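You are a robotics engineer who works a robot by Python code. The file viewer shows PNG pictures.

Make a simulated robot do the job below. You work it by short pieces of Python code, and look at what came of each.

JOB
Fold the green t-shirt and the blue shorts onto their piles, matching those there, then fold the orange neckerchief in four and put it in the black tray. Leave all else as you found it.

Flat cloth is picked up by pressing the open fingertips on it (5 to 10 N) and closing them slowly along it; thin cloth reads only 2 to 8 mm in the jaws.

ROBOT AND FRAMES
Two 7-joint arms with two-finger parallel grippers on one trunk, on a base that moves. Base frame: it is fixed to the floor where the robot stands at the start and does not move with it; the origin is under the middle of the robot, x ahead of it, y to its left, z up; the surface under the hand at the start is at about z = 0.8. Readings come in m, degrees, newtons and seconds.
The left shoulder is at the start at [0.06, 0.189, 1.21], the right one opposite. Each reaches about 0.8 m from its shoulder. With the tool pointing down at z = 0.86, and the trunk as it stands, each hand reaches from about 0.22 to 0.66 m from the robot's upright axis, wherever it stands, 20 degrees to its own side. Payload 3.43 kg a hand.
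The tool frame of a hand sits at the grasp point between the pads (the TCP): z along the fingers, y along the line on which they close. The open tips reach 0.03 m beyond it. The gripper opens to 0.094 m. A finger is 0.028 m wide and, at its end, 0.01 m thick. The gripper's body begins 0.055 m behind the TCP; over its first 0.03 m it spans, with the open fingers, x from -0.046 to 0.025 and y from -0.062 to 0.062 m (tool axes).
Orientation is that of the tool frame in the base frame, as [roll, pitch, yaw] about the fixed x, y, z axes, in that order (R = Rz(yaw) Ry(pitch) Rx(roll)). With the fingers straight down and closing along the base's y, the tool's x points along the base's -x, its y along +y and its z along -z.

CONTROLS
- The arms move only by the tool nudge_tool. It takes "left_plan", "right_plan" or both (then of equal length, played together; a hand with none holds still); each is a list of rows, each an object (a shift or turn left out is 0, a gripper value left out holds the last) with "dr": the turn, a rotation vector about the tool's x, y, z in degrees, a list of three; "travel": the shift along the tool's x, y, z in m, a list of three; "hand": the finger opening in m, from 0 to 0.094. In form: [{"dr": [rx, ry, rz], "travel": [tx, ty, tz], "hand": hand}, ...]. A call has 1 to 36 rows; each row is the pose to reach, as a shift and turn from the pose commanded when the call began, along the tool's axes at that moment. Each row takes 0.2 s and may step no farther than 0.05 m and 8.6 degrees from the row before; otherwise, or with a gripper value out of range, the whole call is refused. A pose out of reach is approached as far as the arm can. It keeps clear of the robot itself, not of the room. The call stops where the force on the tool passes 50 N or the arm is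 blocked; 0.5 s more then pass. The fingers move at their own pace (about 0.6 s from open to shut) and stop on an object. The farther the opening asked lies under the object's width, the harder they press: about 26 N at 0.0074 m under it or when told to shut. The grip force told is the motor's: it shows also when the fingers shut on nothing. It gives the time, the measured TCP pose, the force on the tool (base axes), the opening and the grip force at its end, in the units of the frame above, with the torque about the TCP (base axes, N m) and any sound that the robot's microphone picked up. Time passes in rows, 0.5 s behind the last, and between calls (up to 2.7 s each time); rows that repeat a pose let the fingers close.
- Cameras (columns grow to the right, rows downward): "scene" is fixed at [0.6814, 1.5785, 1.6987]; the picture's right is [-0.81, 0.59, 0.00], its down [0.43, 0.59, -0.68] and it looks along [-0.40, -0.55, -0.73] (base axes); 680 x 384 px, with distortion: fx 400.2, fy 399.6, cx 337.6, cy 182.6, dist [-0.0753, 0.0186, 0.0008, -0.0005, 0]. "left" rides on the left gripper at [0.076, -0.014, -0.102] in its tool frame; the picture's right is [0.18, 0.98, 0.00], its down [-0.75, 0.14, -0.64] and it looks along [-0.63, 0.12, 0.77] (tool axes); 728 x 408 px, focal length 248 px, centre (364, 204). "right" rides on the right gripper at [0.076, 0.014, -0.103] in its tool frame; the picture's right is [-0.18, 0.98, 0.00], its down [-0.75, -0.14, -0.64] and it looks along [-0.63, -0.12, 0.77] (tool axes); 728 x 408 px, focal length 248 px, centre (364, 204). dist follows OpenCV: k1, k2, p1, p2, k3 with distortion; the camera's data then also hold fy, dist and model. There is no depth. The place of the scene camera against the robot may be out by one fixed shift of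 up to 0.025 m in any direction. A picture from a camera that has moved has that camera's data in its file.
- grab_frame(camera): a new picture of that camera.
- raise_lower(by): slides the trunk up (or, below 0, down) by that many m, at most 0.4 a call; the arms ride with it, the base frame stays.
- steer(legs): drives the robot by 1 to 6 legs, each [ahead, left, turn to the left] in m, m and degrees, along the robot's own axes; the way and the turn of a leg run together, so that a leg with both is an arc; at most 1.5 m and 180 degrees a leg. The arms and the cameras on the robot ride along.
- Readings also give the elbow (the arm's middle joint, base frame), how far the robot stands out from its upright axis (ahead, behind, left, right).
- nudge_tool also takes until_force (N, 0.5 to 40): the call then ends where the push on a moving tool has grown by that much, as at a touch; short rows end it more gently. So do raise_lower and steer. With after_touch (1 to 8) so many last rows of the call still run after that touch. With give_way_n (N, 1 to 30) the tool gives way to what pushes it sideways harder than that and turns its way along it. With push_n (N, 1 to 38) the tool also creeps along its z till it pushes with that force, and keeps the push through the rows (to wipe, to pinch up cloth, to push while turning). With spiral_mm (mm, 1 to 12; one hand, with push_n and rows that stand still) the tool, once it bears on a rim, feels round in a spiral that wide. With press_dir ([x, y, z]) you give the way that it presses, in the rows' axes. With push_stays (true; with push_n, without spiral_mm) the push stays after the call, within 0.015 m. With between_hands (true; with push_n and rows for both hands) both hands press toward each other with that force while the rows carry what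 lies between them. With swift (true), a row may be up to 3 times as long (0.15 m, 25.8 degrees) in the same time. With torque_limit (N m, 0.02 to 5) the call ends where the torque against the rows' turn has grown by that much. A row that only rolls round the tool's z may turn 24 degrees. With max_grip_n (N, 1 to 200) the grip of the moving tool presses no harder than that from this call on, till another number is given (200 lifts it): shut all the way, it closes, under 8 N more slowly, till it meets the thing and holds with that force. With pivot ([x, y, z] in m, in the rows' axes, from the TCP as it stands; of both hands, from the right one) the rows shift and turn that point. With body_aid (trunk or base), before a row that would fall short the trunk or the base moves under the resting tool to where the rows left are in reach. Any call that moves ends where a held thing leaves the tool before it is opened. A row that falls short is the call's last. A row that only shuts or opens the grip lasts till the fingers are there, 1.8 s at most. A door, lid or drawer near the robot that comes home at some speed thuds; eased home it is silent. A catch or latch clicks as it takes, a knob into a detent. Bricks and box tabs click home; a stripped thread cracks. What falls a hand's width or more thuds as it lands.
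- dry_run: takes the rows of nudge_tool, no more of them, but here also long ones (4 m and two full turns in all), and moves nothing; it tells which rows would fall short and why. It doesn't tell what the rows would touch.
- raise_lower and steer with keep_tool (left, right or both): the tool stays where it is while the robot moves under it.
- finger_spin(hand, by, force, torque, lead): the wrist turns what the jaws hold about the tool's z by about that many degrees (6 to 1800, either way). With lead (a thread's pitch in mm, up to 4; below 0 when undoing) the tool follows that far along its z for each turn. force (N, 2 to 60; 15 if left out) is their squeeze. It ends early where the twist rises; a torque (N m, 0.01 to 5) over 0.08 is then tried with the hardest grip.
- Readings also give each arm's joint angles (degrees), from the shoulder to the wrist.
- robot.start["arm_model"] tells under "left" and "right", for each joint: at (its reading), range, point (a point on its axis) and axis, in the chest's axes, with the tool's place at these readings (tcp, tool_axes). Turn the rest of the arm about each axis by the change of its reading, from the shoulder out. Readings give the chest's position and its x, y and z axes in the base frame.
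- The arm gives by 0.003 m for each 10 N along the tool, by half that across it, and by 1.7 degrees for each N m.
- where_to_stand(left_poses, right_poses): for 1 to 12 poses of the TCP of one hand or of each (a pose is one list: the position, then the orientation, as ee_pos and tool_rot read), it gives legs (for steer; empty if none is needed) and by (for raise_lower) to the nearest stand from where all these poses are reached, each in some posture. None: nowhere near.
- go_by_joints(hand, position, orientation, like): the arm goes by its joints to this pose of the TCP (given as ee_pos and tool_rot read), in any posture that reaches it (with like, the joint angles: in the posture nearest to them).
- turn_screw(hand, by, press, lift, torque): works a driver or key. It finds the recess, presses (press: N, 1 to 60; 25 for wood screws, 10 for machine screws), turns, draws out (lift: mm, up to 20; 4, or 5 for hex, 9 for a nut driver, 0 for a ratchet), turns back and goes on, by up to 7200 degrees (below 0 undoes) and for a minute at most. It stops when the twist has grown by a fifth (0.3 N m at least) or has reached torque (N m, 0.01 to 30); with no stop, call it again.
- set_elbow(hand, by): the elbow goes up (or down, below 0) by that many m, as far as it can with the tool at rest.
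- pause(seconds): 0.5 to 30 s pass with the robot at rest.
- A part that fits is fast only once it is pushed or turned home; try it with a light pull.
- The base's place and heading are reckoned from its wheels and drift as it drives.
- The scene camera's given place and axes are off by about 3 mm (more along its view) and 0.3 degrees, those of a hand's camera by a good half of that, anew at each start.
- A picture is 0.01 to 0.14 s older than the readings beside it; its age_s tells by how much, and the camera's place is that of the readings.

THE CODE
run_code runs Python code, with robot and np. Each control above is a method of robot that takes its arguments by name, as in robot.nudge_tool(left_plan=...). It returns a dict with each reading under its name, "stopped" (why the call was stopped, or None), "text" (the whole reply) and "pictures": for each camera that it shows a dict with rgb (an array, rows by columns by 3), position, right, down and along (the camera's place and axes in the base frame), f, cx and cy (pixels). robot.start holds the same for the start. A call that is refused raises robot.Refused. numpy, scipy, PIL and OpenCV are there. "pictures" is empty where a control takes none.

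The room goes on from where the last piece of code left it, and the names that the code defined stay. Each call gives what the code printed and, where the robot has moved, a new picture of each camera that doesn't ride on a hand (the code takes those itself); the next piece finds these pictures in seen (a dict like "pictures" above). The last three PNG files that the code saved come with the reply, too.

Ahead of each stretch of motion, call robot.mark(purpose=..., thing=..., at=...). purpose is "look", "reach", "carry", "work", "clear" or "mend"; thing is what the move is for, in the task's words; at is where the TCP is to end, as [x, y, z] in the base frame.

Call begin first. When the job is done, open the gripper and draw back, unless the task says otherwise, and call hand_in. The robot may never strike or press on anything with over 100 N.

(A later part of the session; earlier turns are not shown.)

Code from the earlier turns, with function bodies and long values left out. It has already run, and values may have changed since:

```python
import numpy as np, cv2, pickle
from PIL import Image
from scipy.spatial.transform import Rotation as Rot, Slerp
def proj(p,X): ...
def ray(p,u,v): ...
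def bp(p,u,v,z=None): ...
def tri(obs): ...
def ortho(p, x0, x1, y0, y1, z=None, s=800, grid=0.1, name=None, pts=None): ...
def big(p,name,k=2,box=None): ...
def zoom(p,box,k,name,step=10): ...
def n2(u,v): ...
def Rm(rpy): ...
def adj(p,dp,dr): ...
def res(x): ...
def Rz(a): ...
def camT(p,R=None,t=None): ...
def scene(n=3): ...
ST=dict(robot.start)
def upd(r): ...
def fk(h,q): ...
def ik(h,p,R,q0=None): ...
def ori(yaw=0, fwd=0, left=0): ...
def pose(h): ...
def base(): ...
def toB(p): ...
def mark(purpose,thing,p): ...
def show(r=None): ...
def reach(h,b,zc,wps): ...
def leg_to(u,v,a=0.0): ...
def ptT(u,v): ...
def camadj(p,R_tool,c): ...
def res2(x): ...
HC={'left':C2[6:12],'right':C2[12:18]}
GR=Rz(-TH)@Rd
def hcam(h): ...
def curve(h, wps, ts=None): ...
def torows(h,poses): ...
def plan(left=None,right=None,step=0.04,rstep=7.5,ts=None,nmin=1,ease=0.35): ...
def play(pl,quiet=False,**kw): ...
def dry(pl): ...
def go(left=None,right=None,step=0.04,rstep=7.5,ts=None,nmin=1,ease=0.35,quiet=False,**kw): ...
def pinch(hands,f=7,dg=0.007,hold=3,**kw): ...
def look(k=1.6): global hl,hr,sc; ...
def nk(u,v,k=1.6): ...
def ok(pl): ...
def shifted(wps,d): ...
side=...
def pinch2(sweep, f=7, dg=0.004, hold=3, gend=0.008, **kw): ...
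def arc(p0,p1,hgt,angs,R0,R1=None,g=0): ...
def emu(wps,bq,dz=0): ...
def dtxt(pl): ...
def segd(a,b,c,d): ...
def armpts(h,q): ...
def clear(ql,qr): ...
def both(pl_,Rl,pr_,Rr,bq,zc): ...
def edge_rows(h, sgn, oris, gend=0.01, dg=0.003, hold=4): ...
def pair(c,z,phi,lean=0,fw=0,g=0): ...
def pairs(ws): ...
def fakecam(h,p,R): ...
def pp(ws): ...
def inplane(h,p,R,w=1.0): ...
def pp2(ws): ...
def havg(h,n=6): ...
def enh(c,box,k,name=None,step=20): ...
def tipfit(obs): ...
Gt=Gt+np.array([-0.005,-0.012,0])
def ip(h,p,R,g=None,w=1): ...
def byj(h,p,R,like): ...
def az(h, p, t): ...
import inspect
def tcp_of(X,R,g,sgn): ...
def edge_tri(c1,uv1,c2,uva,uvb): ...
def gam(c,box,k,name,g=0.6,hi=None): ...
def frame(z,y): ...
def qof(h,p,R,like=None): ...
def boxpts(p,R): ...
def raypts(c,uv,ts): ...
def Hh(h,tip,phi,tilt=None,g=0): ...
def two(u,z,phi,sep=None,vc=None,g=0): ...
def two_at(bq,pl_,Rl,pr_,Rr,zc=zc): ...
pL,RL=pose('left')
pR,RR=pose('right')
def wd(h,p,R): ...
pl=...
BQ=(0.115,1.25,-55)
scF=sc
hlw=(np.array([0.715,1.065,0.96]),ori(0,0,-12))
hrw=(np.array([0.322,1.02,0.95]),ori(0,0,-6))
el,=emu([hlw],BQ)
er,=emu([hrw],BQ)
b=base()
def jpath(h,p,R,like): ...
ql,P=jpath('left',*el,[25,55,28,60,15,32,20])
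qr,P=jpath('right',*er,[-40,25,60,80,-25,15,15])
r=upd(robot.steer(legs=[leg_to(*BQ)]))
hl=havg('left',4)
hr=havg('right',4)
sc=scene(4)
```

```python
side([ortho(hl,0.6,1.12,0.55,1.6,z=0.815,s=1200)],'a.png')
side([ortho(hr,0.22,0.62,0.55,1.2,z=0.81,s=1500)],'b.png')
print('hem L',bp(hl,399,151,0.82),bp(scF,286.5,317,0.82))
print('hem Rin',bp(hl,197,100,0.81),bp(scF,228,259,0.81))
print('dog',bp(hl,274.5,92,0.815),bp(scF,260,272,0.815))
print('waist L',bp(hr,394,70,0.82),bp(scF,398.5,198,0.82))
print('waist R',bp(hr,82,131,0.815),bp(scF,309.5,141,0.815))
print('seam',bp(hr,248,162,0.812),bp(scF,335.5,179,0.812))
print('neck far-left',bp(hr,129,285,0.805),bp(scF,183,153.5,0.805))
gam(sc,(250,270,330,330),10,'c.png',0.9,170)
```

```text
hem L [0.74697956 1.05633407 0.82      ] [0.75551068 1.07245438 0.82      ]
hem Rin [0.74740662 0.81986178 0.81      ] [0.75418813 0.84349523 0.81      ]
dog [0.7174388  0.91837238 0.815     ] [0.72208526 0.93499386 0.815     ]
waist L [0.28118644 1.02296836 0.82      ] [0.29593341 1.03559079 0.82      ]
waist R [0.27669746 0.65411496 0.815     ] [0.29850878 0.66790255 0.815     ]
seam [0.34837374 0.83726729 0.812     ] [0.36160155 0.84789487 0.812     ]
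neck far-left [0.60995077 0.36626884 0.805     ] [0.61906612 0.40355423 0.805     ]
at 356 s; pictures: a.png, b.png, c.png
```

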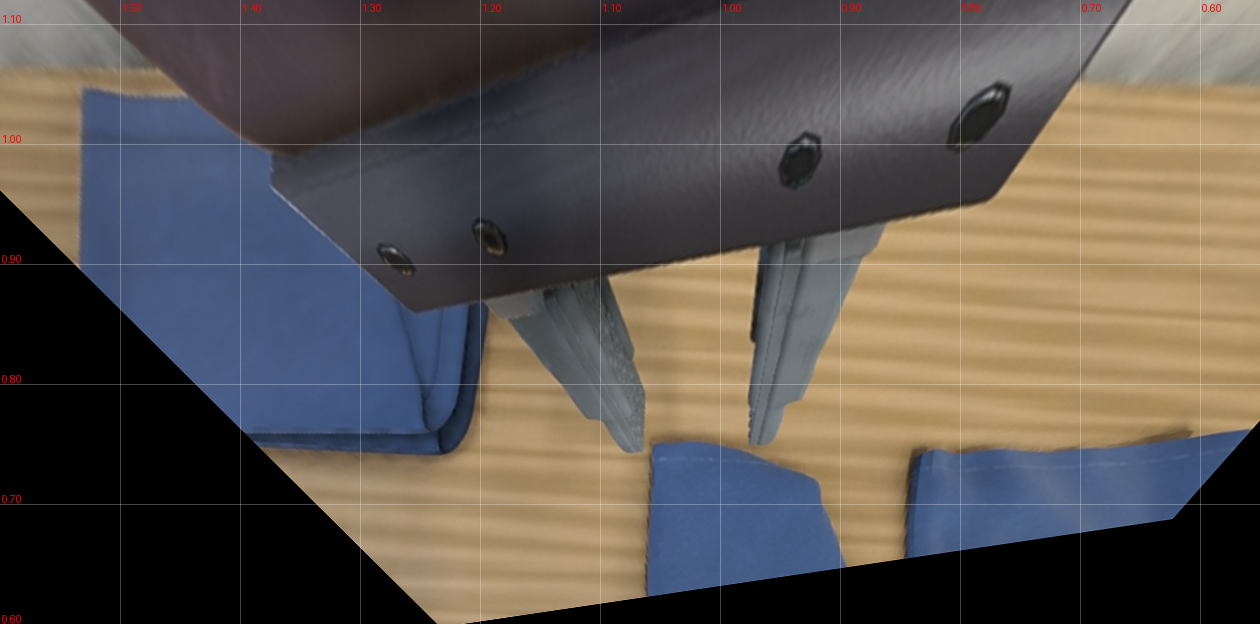

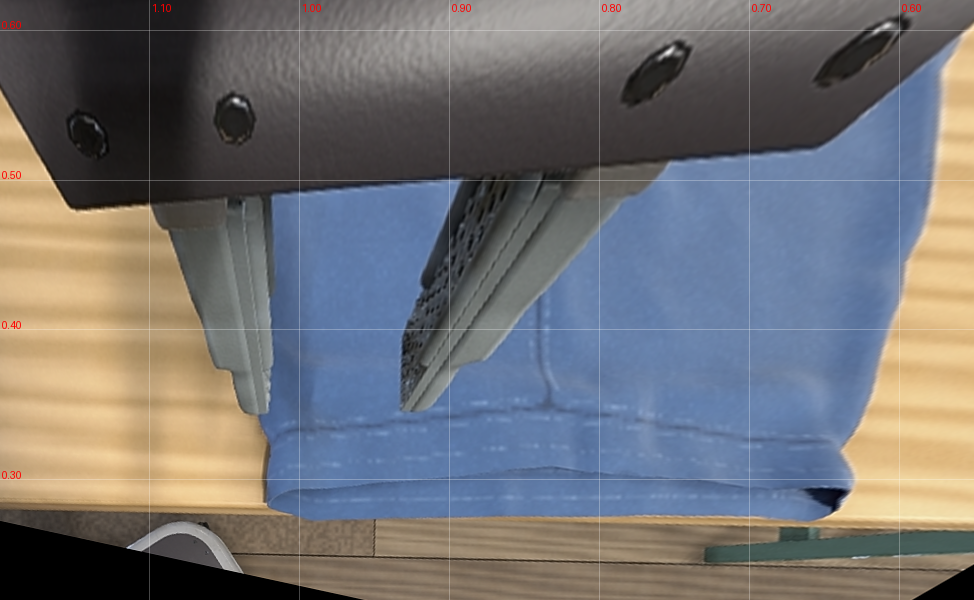

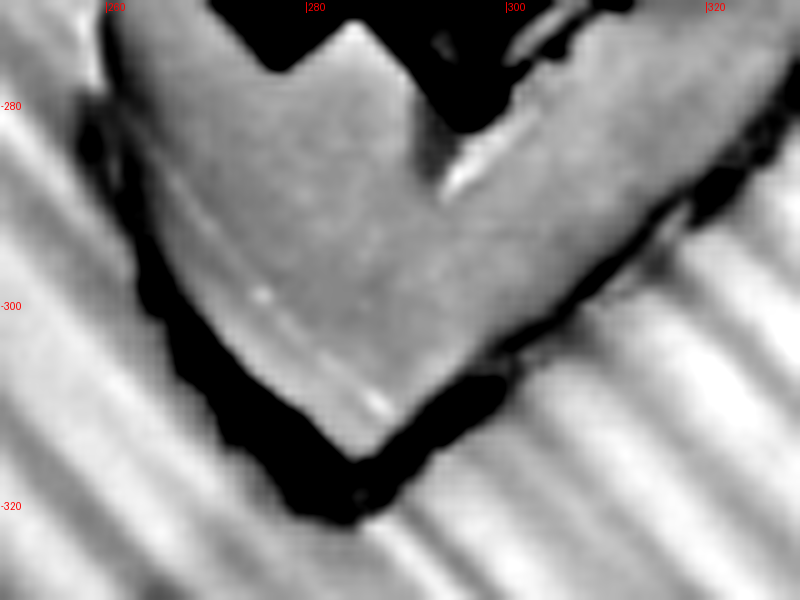

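```python
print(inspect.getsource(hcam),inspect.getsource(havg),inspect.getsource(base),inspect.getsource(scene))
for h,c in(('left',hl),('right',hr)):
    p,R=pose(h); g=ST[h+'_finger_gap']
    print(h,[np.round(proj(c,p+R@[x,s*g/2,0.03]),1).tolist() for s in(-1,1) for x in(0.014,-0.014)])
side([zoom(hl,(290,120,440,220),5,'a.png') or Image.open('a.png'),zoom(hr,(290,120,440,220),5,'b.png') or Image.open('b.png')],'c.png')
```

```text
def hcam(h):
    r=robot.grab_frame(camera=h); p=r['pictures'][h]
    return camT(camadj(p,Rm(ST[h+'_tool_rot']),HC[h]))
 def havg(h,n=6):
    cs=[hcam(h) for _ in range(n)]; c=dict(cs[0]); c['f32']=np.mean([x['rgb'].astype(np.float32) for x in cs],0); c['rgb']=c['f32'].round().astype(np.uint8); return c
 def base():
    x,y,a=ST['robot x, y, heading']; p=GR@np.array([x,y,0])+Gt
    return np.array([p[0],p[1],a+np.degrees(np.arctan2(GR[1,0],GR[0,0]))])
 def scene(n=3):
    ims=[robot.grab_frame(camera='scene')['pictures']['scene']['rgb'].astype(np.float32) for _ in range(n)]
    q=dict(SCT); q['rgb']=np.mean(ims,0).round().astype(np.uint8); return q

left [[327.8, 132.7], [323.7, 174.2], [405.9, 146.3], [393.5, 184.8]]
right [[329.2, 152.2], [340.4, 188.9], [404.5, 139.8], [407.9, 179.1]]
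at 356 s; pictures: a.png, b.png, c.png
```

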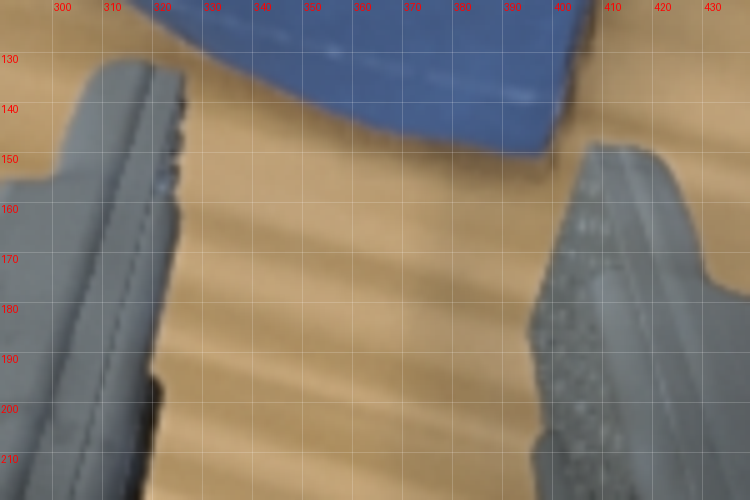

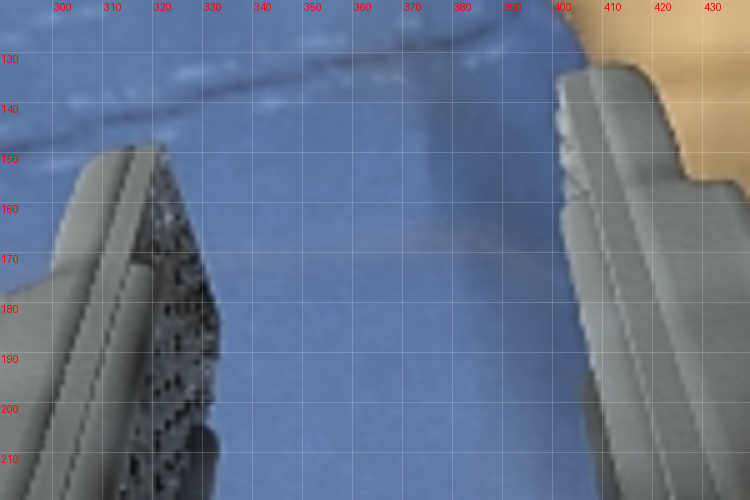

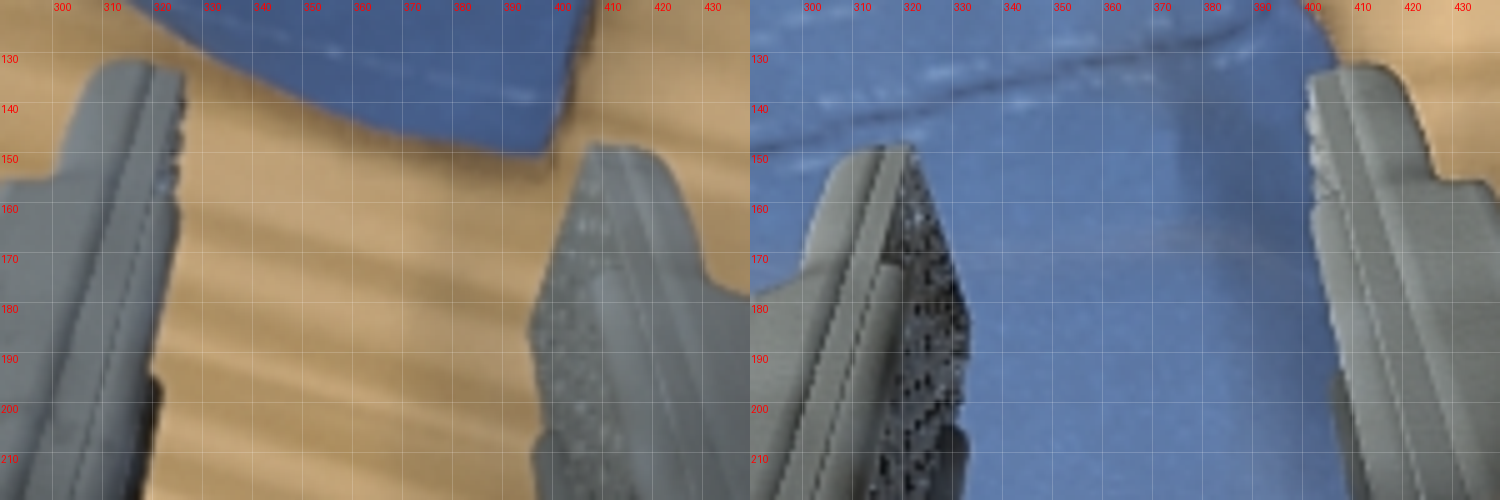

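```python
print(HC); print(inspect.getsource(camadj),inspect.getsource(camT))
raw={h:robot.grab_frame(camera=h)['pictures'][h] for h in('left','right')}
for h in raw:
    c=camT(raw[h]); p,R=pose(h); g=ST[h+'_finger_gap']
    print(h,[np.round(proj(c,p+R@[x,s*g/2,0.03]),1).tolist() for s in(-1,1) for x in(0.014,-0.014)])
```

```text
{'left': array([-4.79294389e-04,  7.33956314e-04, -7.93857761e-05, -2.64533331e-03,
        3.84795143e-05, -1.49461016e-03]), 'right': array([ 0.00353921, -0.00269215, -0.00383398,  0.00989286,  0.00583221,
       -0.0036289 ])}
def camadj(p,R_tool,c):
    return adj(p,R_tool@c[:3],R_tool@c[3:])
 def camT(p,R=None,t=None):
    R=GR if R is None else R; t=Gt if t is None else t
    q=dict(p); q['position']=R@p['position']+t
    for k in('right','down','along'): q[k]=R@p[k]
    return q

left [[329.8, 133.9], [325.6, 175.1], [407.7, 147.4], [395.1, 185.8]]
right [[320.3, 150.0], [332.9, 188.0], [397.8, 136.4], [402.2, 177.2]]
at 356 s; pictures: none, as the robot has not moved
```

```python
HC['right']=HC['right']*0.3
hl=havg('left',3); hr=havg('right',3)
prs=[(hl,(399,151),(286.5,317),0.82),(hl,(197,100),(228,259),0.81),(hl,(274.5,92),(260,272),0.815),(hr,(394,70),(398.5,198),0.818),(hr,(248,162),(335.5,179),0.812)]
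A_=np.array([bp(c,*a,z)[:2] for c,a,s,z in prs]); B_=np.array([bp(scF,*s,z)[:2] for c,a,s,z in prs]); print(np.round(B_-A_,4))
def refit(A_,B_,ang=None):
    global GR,Gt
    ca,cb=A_.mean(0),B_.mean(0); a=A_-ca;b=B_-cb
    th=np.arctan2((a[:,0]*b[:,1]-a[:,1]*b[:,0]).sum(),(a*b).sum()) if ang is None else np.radians(ang)
    Rc=Rz(th); GR=Rc@GR; Gt=Rc@(Gt-np.r_[ca,0])+np.r_[cb,0]; print('turn',np.degrees(th),'shift',cb-ca)
refit(A_,B_,1.1)
hl=havg('left',3); hr=havg('right',3); show()
side([ortho(hl,0.6,0.8,0.88,1.15,z=0.82,s=2500,grid=0.05),ortho(hr,0.25,0.45,0.88,1.15,z=0.815,s=2500,grid=0.05)],'a.png')
```

```text
[[0.0085 0.0161]
 [0.0068 0.0236]
 [0.0046 0.0166]
 [0.0098 0.0087]
 [0.0118 0.0047]]
turn 1.1 shift [0.00831468 0.01396264]
t 355.9 base [  0.121   1.253 -56.009] chest z 1.2853 stopped None
left [0.7133 1.0573 0.9584] z [-0.01 -0.21 -0.98] y [ 0.02  0.98 -0.21] F [0.1 0.3 0.2] gap 0.0455 0.1 q [28.7, 48.5, 35.6, 63.8, 22.7, 28.5, 6.6]
right [0.3187 1.0177 0.9503] z [-0.   -0.1  -0.99] y [ 0.01  0.99 -0.1 ] F [ 0.1 -0.3 -0.2] gap 0.0455 0.0 q [-45.8, 24.2, 61.1, 80.4, -23.4, 14.5, 13.4]
at 356 s; pictures: a.png
```

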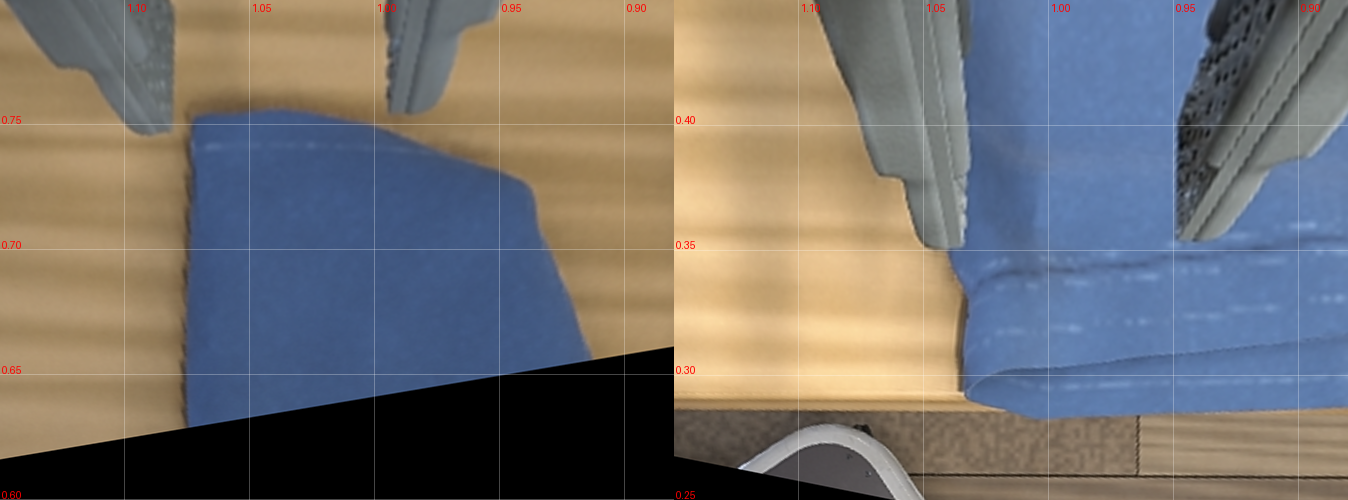

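```python
import linecache
tL=np.array([0.727,1.0575,0.8425]); tR=np.array([0.323,1.0155,0.8385])
mark('reach','blue shorts, left edge',tL)
pl=plan(left=[(tL+[0,0,0.035],ori(0,0,-9),0.052),(tL,ori(0,0,-9),0.052)],right=[(tR+[0,0,0.035],ori(0,0,-4),0.048),(tR,ori(0,0,-4),0.048)],step=0.025,ease=0.7)
if ok(pl): play(pl)
hl=havg('left',2); hr=havg('right',2)
side([big(hl,'l.png',3,(240,40,490,240)) or Image.open('l.png'),big(hr,'r.png',3,(240,40,490,240)) or Image.open('r.png')],'a.png')
```

```text
rows 8
t 358.6 base [  0.12    1.252 -56.009] chest z 1.2854 stopped None
left [0.725  1.0572 0.8438] z [ 0.   -0.16 -0.99] y [-0.    0.99 -0.16] F [0.3 0.5 0. ] gap 0.0515 0.0 q [28.3, 74.1, 28.0, 46.8, 17.0, 27.7, 12.7]
right [0.322  1.0149 0.8385] z [ 0.   -0.07 -1.  ] y [ 0.    1.   -0.07] F [-0.1 -0.4 -0.2] gap 0.0484 0.3 q [-44.5, 48.1, 61.5, 61.4, -25.8, 8.9, 14.5]
  > left joints allow a turn about the tool's z of: [190.0, -160.0]
  > right joints allow a turn about the tool's z of: [170.0, -300.0]
  > stops so far: 1
at 359 s; pictures: scene, l.png, r.png, a.png
```

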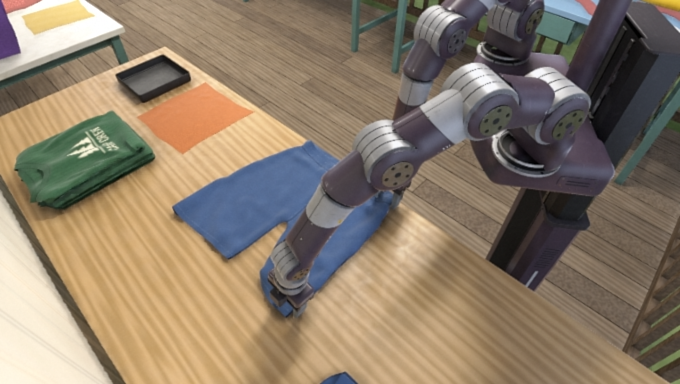

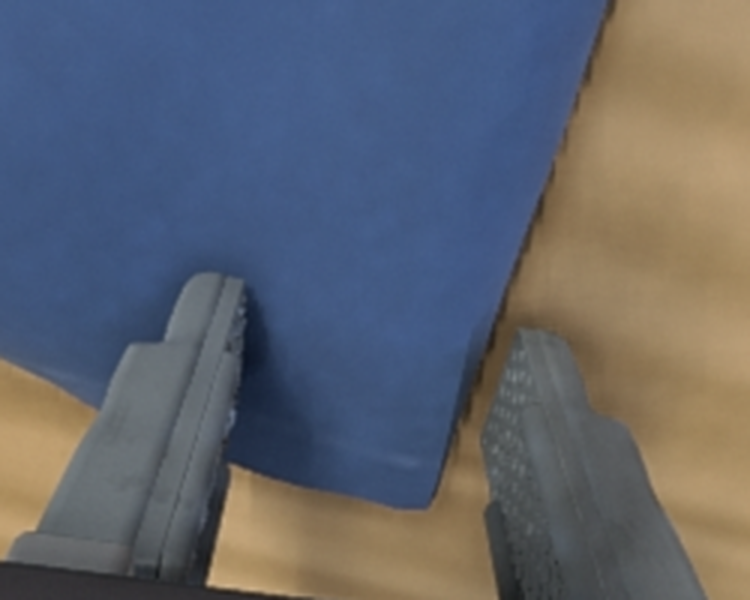

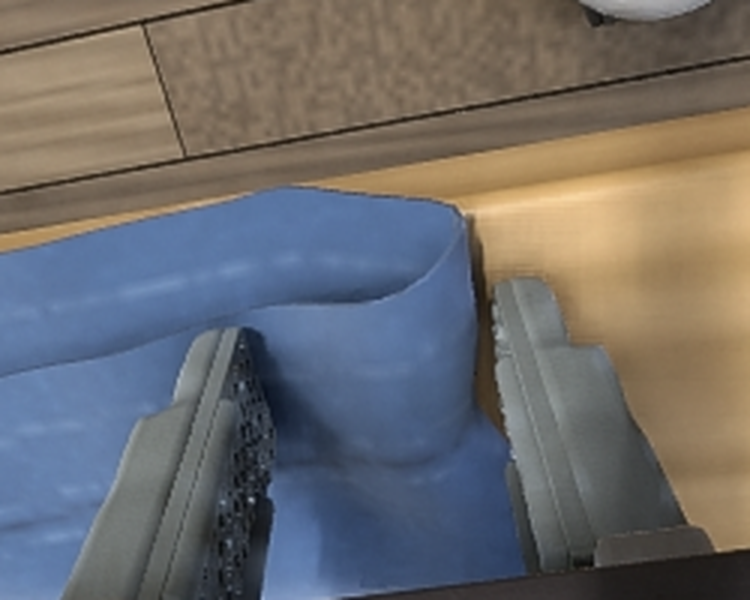

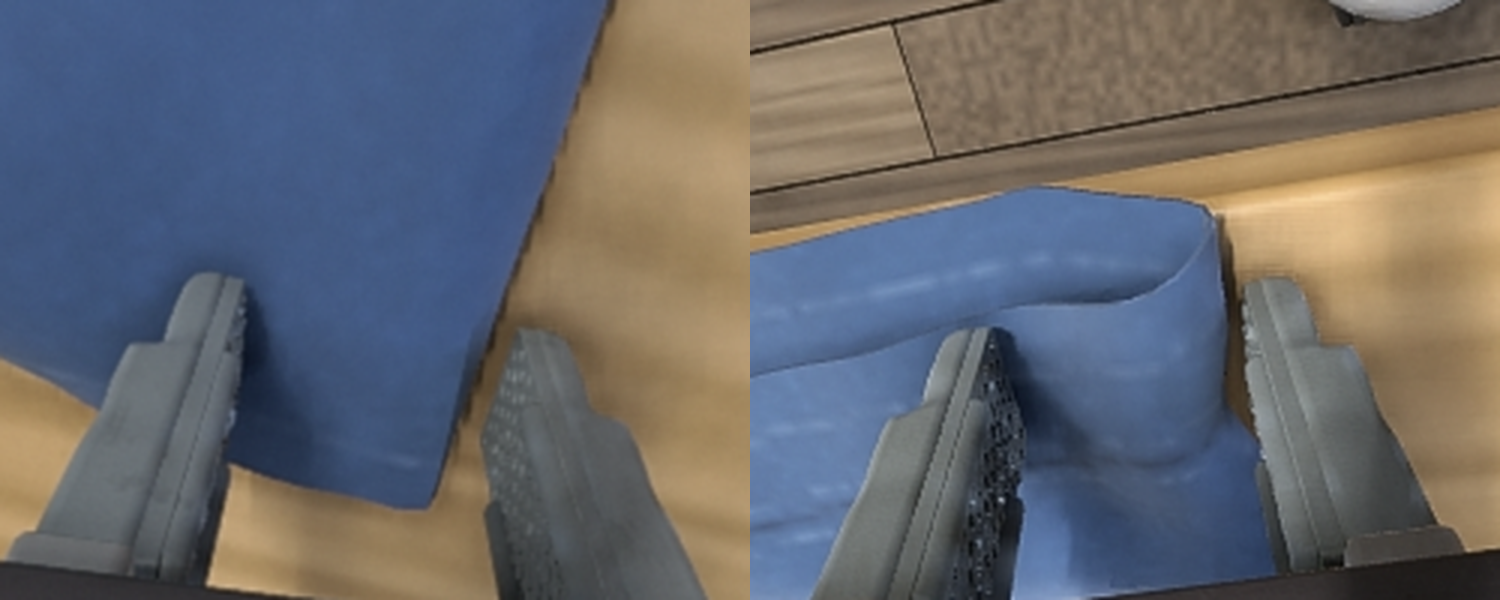

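```python
def eq(pl):
    n=max(len(v) for v in pl.values()); return {h:[v[0]]*(n-len(v))+v for h,v in pl.items()}
tlL=lambda g: min(16,max(9,np.degrees(np.arcsin(0.0085/(g+0.01)))))
tlR=lambda g: min(9,max(4,np.degrees(np.arcsin(0.0038/(g+0.01)))))
pl=eq({'left':edge_rows('left',-1,lambda g:ori(0,0,-tlL(g)),gend=0.012),'right':edge_rows('right',-1,lambda g:ori(0,0,-tlR(g)),gend=0.009)})
if ok(pl):
    play(pl,push_n=8)
    hl=havg('left',2); hr=havg('right',2)
    big(hl,'l.png',3,(240,40,490,240));big(hr,'r.png',3,(240,40,490,240)); side([Image.open('l.png'),Image.open('r.png')],'a.png')
    import os; os.remove('l.png'); os.remove('r.png')
```

```text
rows 19
t 362.8 base [  0.12    1.252 -56.009] chest z 1.2853 stopped None
left [0.7258 1.0392 0.8381] z [-0.   -0.28 -0.96] y [ 0.    0.96 -0.28] F [-0.7  1.4  8.7] gap 0.0106 24.7 q [29.2, 76.0, 30.2, 41.8, 31.9, 28.5, -1.4]
right [0.3217 0.9982 0.8346] z [-0.   -0.16 -0.99] y [-0.01  0.99 -0.16] F [0.1 0.9 7.9] gap 0.0066 7.7 q [-44.8, 45.7, 71.7, 49.4, -38.4, 14.6, 26.0]
  > left joints allow a turn about the tool's z of: [180.0, -180.0]
  > right joints allow a turn about the tool's z of: [160.0, -280.0]
  > stops so far: 1
at 363 s; pictures: scene, a.png
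```

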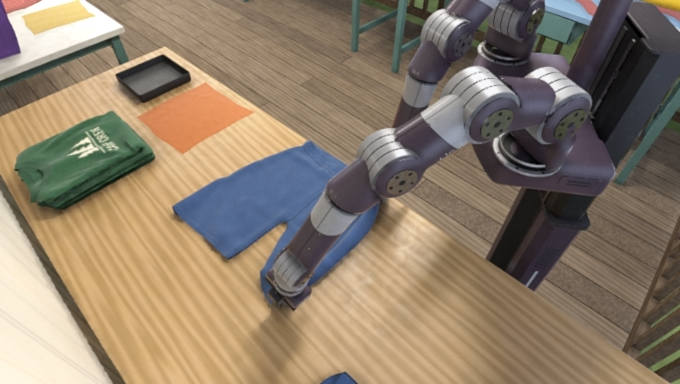

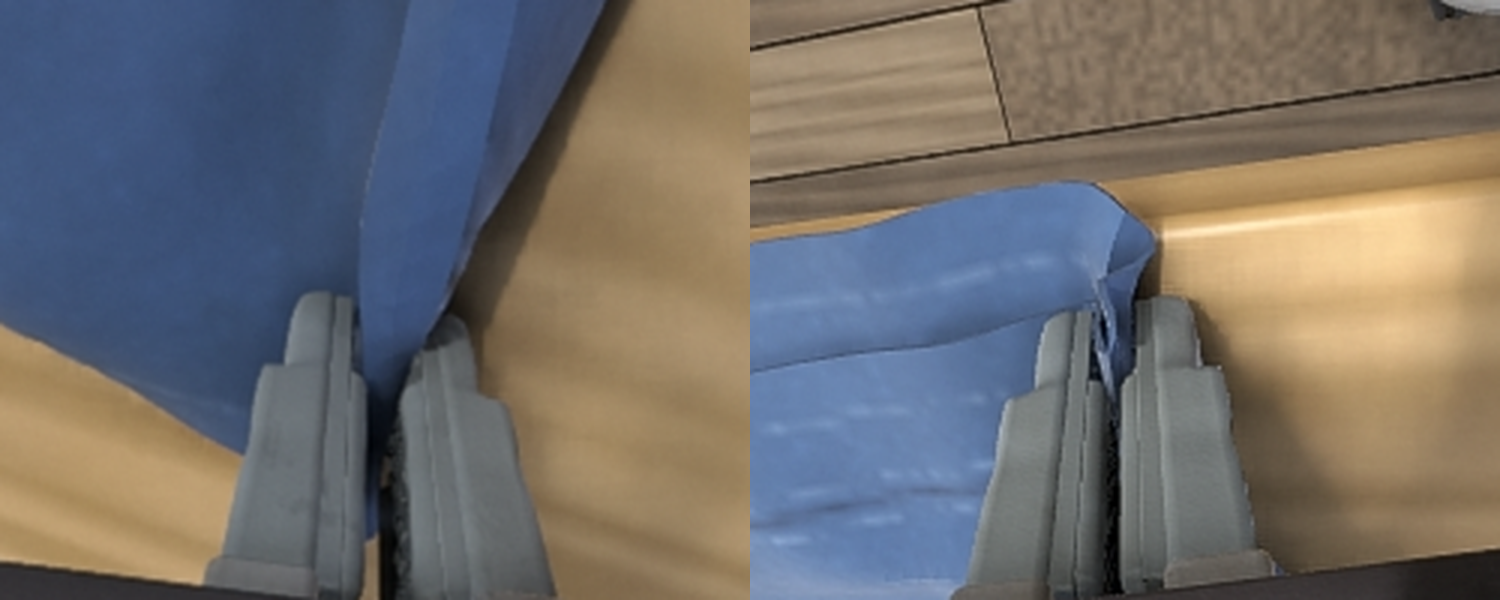

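```python
def T(tip,R,g=0): return (np.array(tip,float)-0.03*R[:,2],R,g)
LW=[T((0.726,1.015,0.865),ori(0,0,-13)),T((0.724,0.968,0.925),ori(0,3,-5))]
RW=[T((0.322,0.980,0.858),ori(0,0,-8)),T((0.324,0.935,0.912),ori(0,-3,-3))]
mark('work','blue shorts, lengthwise fold',(0.72,0.71,0.85))
pl=plan(left=LW,right=RW,step=0.025)
if ok(pl): play(pl)
hl=havg('left',2); hr=havg('right',2); sc=scene(3)
big(hl,'l.png',1.6); big(hr,'r.png',1.6); big(sc,'s.png',3,(140,100,460,360))
```

```text
rows 8
t 364.9 base [  0.114   1.253 -55.809] chest z 1.2852 stopped None
left [0.7219 0.9686 0.9512] z [ 0.06 -0.08 -0.99] y [-0.    1.   -0.08] F [-0.4  0.3 -0.2] gap 0.0088 19.3 q [17.3, 64.1, 21.9, 51.0, 2.6, 37.3, 36.8]
right [0.3254 0.936  0.9393] z [-0.05 -0.05 -1.  ] y [-0.    1.   -0.05] F [ 0.5 -0.4 -1. ] gap 0.0066 8.5 q [-32.5, 35.8, 50.0, 76.1, -11.4, 19.8, -12.5]
  > left joints allow a turn about the tool's z of: [200.0, -130.0]
  > right joints allow a turn about the tool's z of: [190.0, -160.0]
  > stops so far: 1
at 365 s; pictures: scene, l.png, r.png, s.png
```

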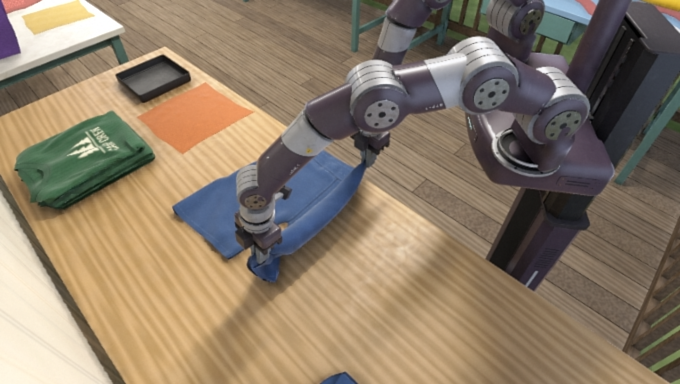

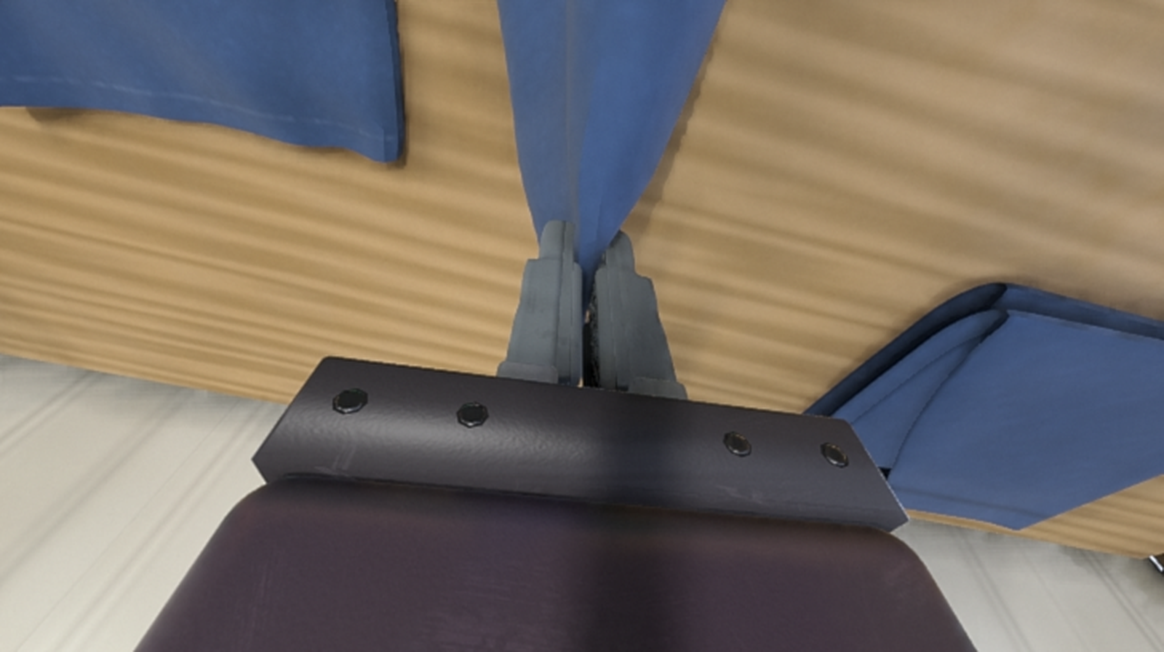

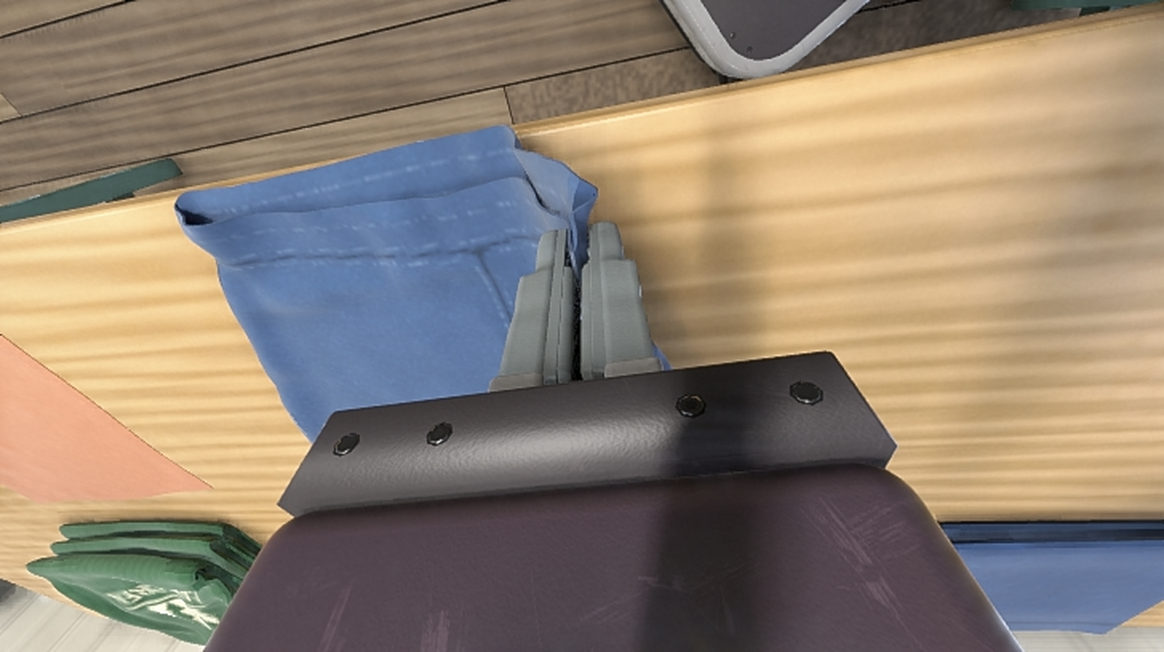

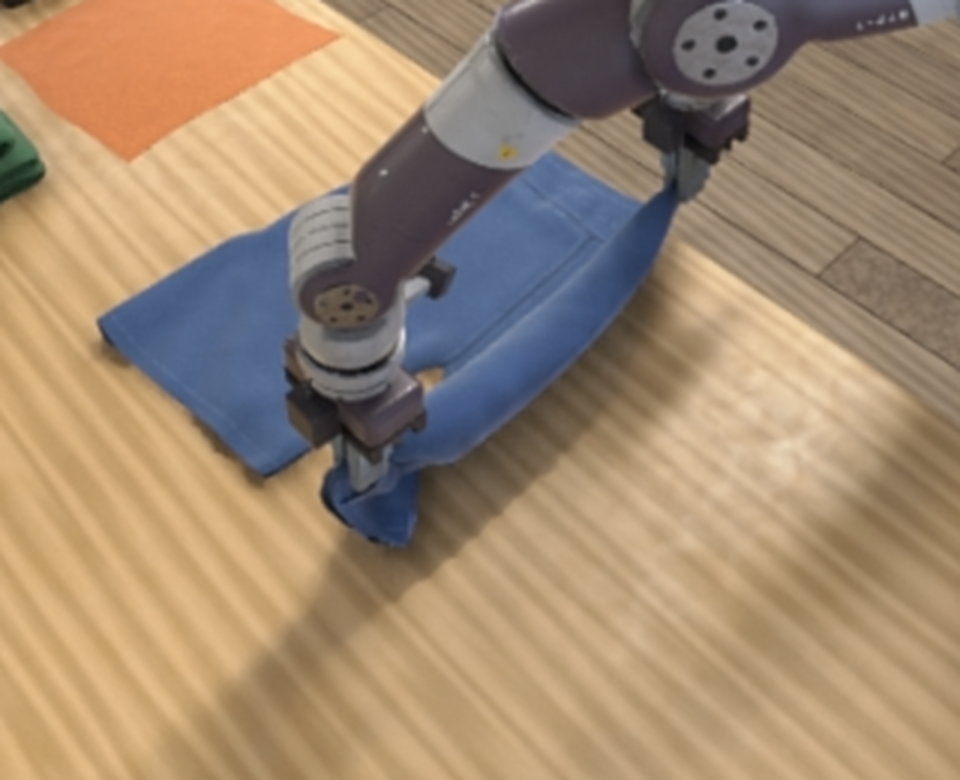

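```python
b=base(); r=upd(robot.steer(legs=[leg_to(b[0],b[1]-0.19,b[2])])); show(r)
b=base(); r=upd(robot.steer(legs=[leg_to(b[0]+0.008,b[1]-0.125,b[2])],keep_tool='both')); show(r)
hl=havg('left',2); hr=havg('right',2); sc=scene(3)
big(hl,'l.png',1.6); big(hr,'r.png',1.6); big(sc,'s.png',3,(140,80,460,340))
```

```text
t 367.4 base [  0.115   1.062 -55.709] chest z 1.2855 stopped None
left [0.7203 0.7819 0.9517] z [ 0.06 -0.08 -1.  ] y [-0.    1.   -0.08] F [-0.5  0.4  0.1] gap 0.0088 19.8 q [17.4, 64.1, 21.8, 50.9, 2.4, 37.6, 36.9]
right [0.3235 0.749  0.9392] z [-0.05 -0.05 -1.  ] y [-0.    1.   -0.05] F [ 0.4 -0.1 -0.8] gap 0.0066 8.5 q [-32.6, 35.7, 50.1, 76.1, -11.6, 19.8, -12.2]
  > stops so far: 1
t 371.1 base [  0.12    0.942 -56.009] chest z 1.2853 stopped None
left [0.7198 0.7816 0.952 ] z [ 0.06 -0.08 -1.  ] y [-0.    1.   -0.08] F [-0.4  0.6 -0.3] gap 0.0088 19.4 q [29.4, 48.1, 34.3, 68.9, 6.2, 23.8, 21.2]
right [0.3233 0.7488 0.9394] z [-0.05 -0.05 -1.  ] y [-0.    1.   -0.05] F [ 0.4 -0.4 -0.8] gap 0.0066 8.6 q [-51.8, 29.7, 56.0, 81.4, -11.1, 15.7, 6.8]
  > stops so far: 1
at 371 s; pictures: scene, l.png, r.png, s.png
```

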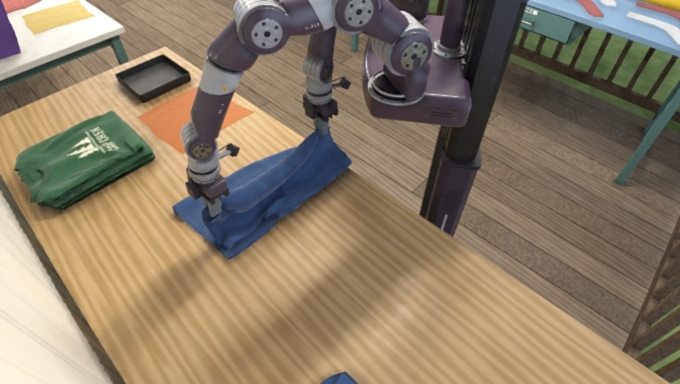

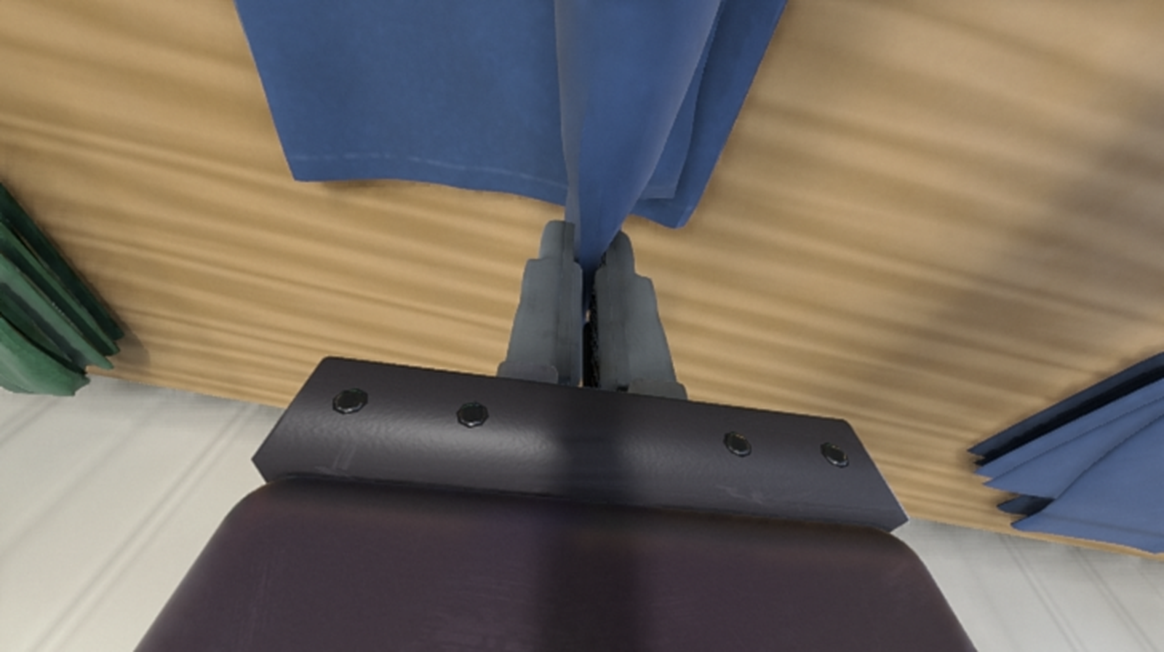

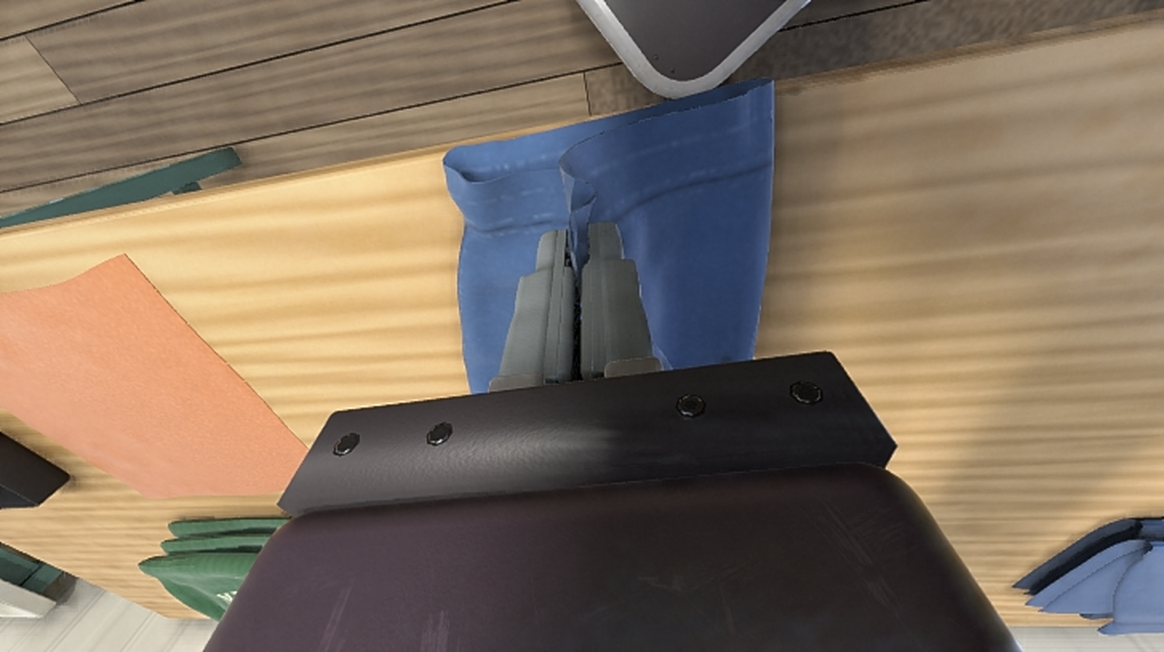

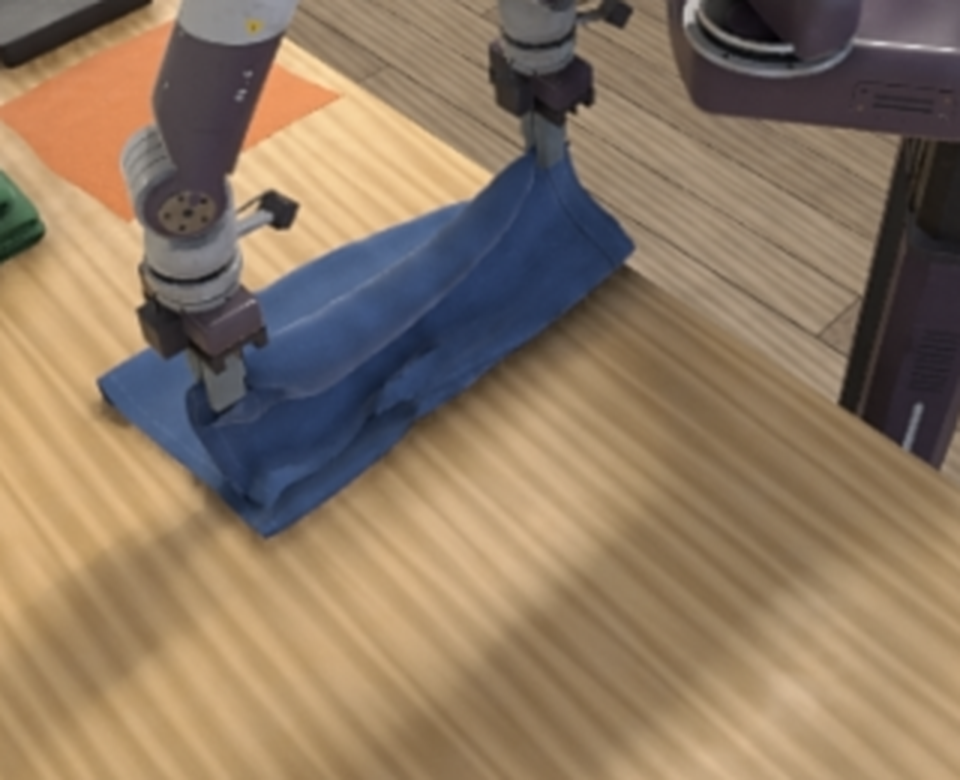

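```python
print('upper inner hem',bp(hl,422,123,0.816),'lower inner',bp(hl,426,142,0.809),'lower outer',bp(hl,184,112,0.809))
print('waist R',bp(hr,277,100,0.815),'fold',bp(hr,484,51,0.82),bp(hr,482,112,0.82))
side([ortho(hl,0.55,0.8,0.53,0.92,z=0.812,s=1800,grid=0.05),ortho(hr,0.25,0.5,0.53,0.92,z=0.812,s=1800,grid=0.05)],'a.png')
ortho(sc,0.25,0.85,0.5,1.0,z=0.81,s=1400,name='o.png')
```

```text
upper inner hem [0.7338602  0.83012626 0.816     ] lower inner [0.7555401  0.84287337 0.809     ] lower outer [0.78080629 0.58663521 0.809     ]
waist R [0.29431101 0.66547946 0.815     ] fold [0.28688449 0.84055856 0.82      ] [0.33347744 0.84341402 0.82      ]
at 371 s; pictures: a.png, o.png
```

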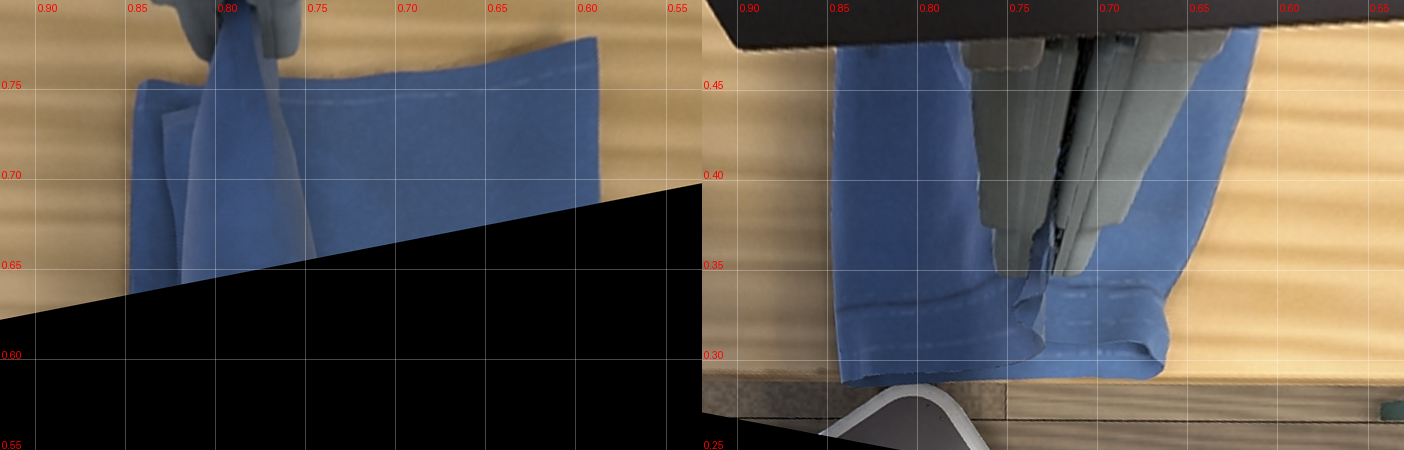

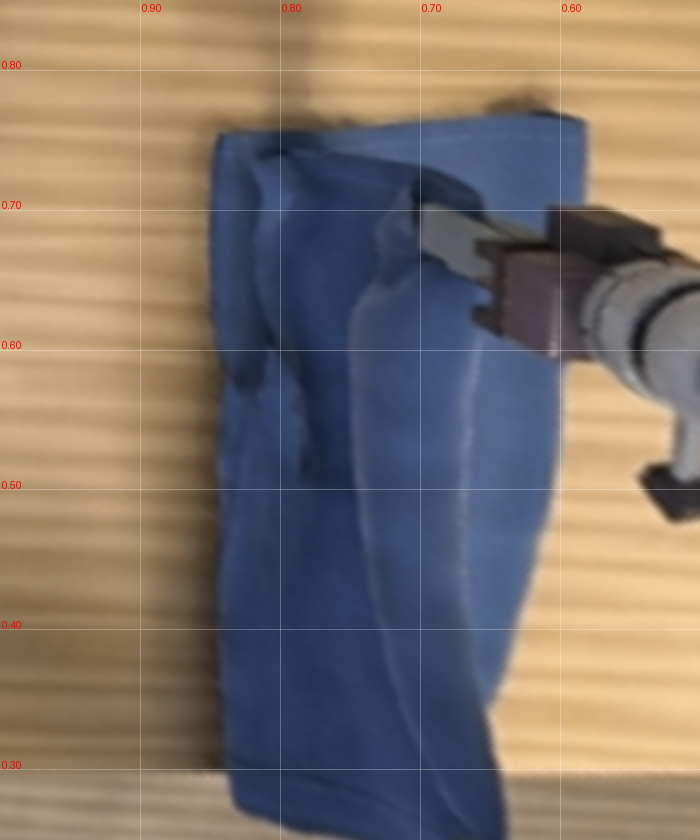

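```python
LW=[T((0.729,0.725,0.885),ori(0,6,6)),T((0.734,0.695,0.829),ori(0,7,15))]
RW=[T((0.324,0.722,0.875),ori(0,-4,6)),T((0.325,0.708,0.823),ori(0,-4,15))]
pl=plan(left=LW,right=RW,step=0.02,rstep=4)
mark('work','blue shorts, lengthwise fold',LW[-1][0])
if ok(pl): play(pl)
hl=havg('left',2); hr=havg('right',2); sc=scene(3)
big(hl,'l.png',1.6); big(hr,'r.png',1.6); big(sc,'s.png',4,(150,100,390,280))
```

```text
rows 9
t 373.5 base [  0.12    0.942 -56.009] chest z 1.2852 stopped None
left [0.7302 0.6875 0.8577] z [ 0.12  0.26 -0.96] y [-0.02  0.97  0.26] F [-0.6  0.2  0.5] gap 0.0086 19.0 q [13.4, 92.9, 9.1, 29.7, -19.6, 54.8, 54.8]
right [0.3267 0.7005 0.8523] z [-0.07  0.26 -0.96] y [0.01 0.97 0.26] F [ 1.  -0.7  0.1] gap 0.0066 8.1 q [-34.4, 51.7, 55.2, 59.1, 29.2, 26.2, -49.2]
  > left joints allow a turn about the tool's z of: [220.0, -110.0]
  > right joints allow a turn about the tool's z of: [240.0, -130.0]
  > stops so far: 1
at 373 s; pictures: scene, l.png, r.png, s.png
```

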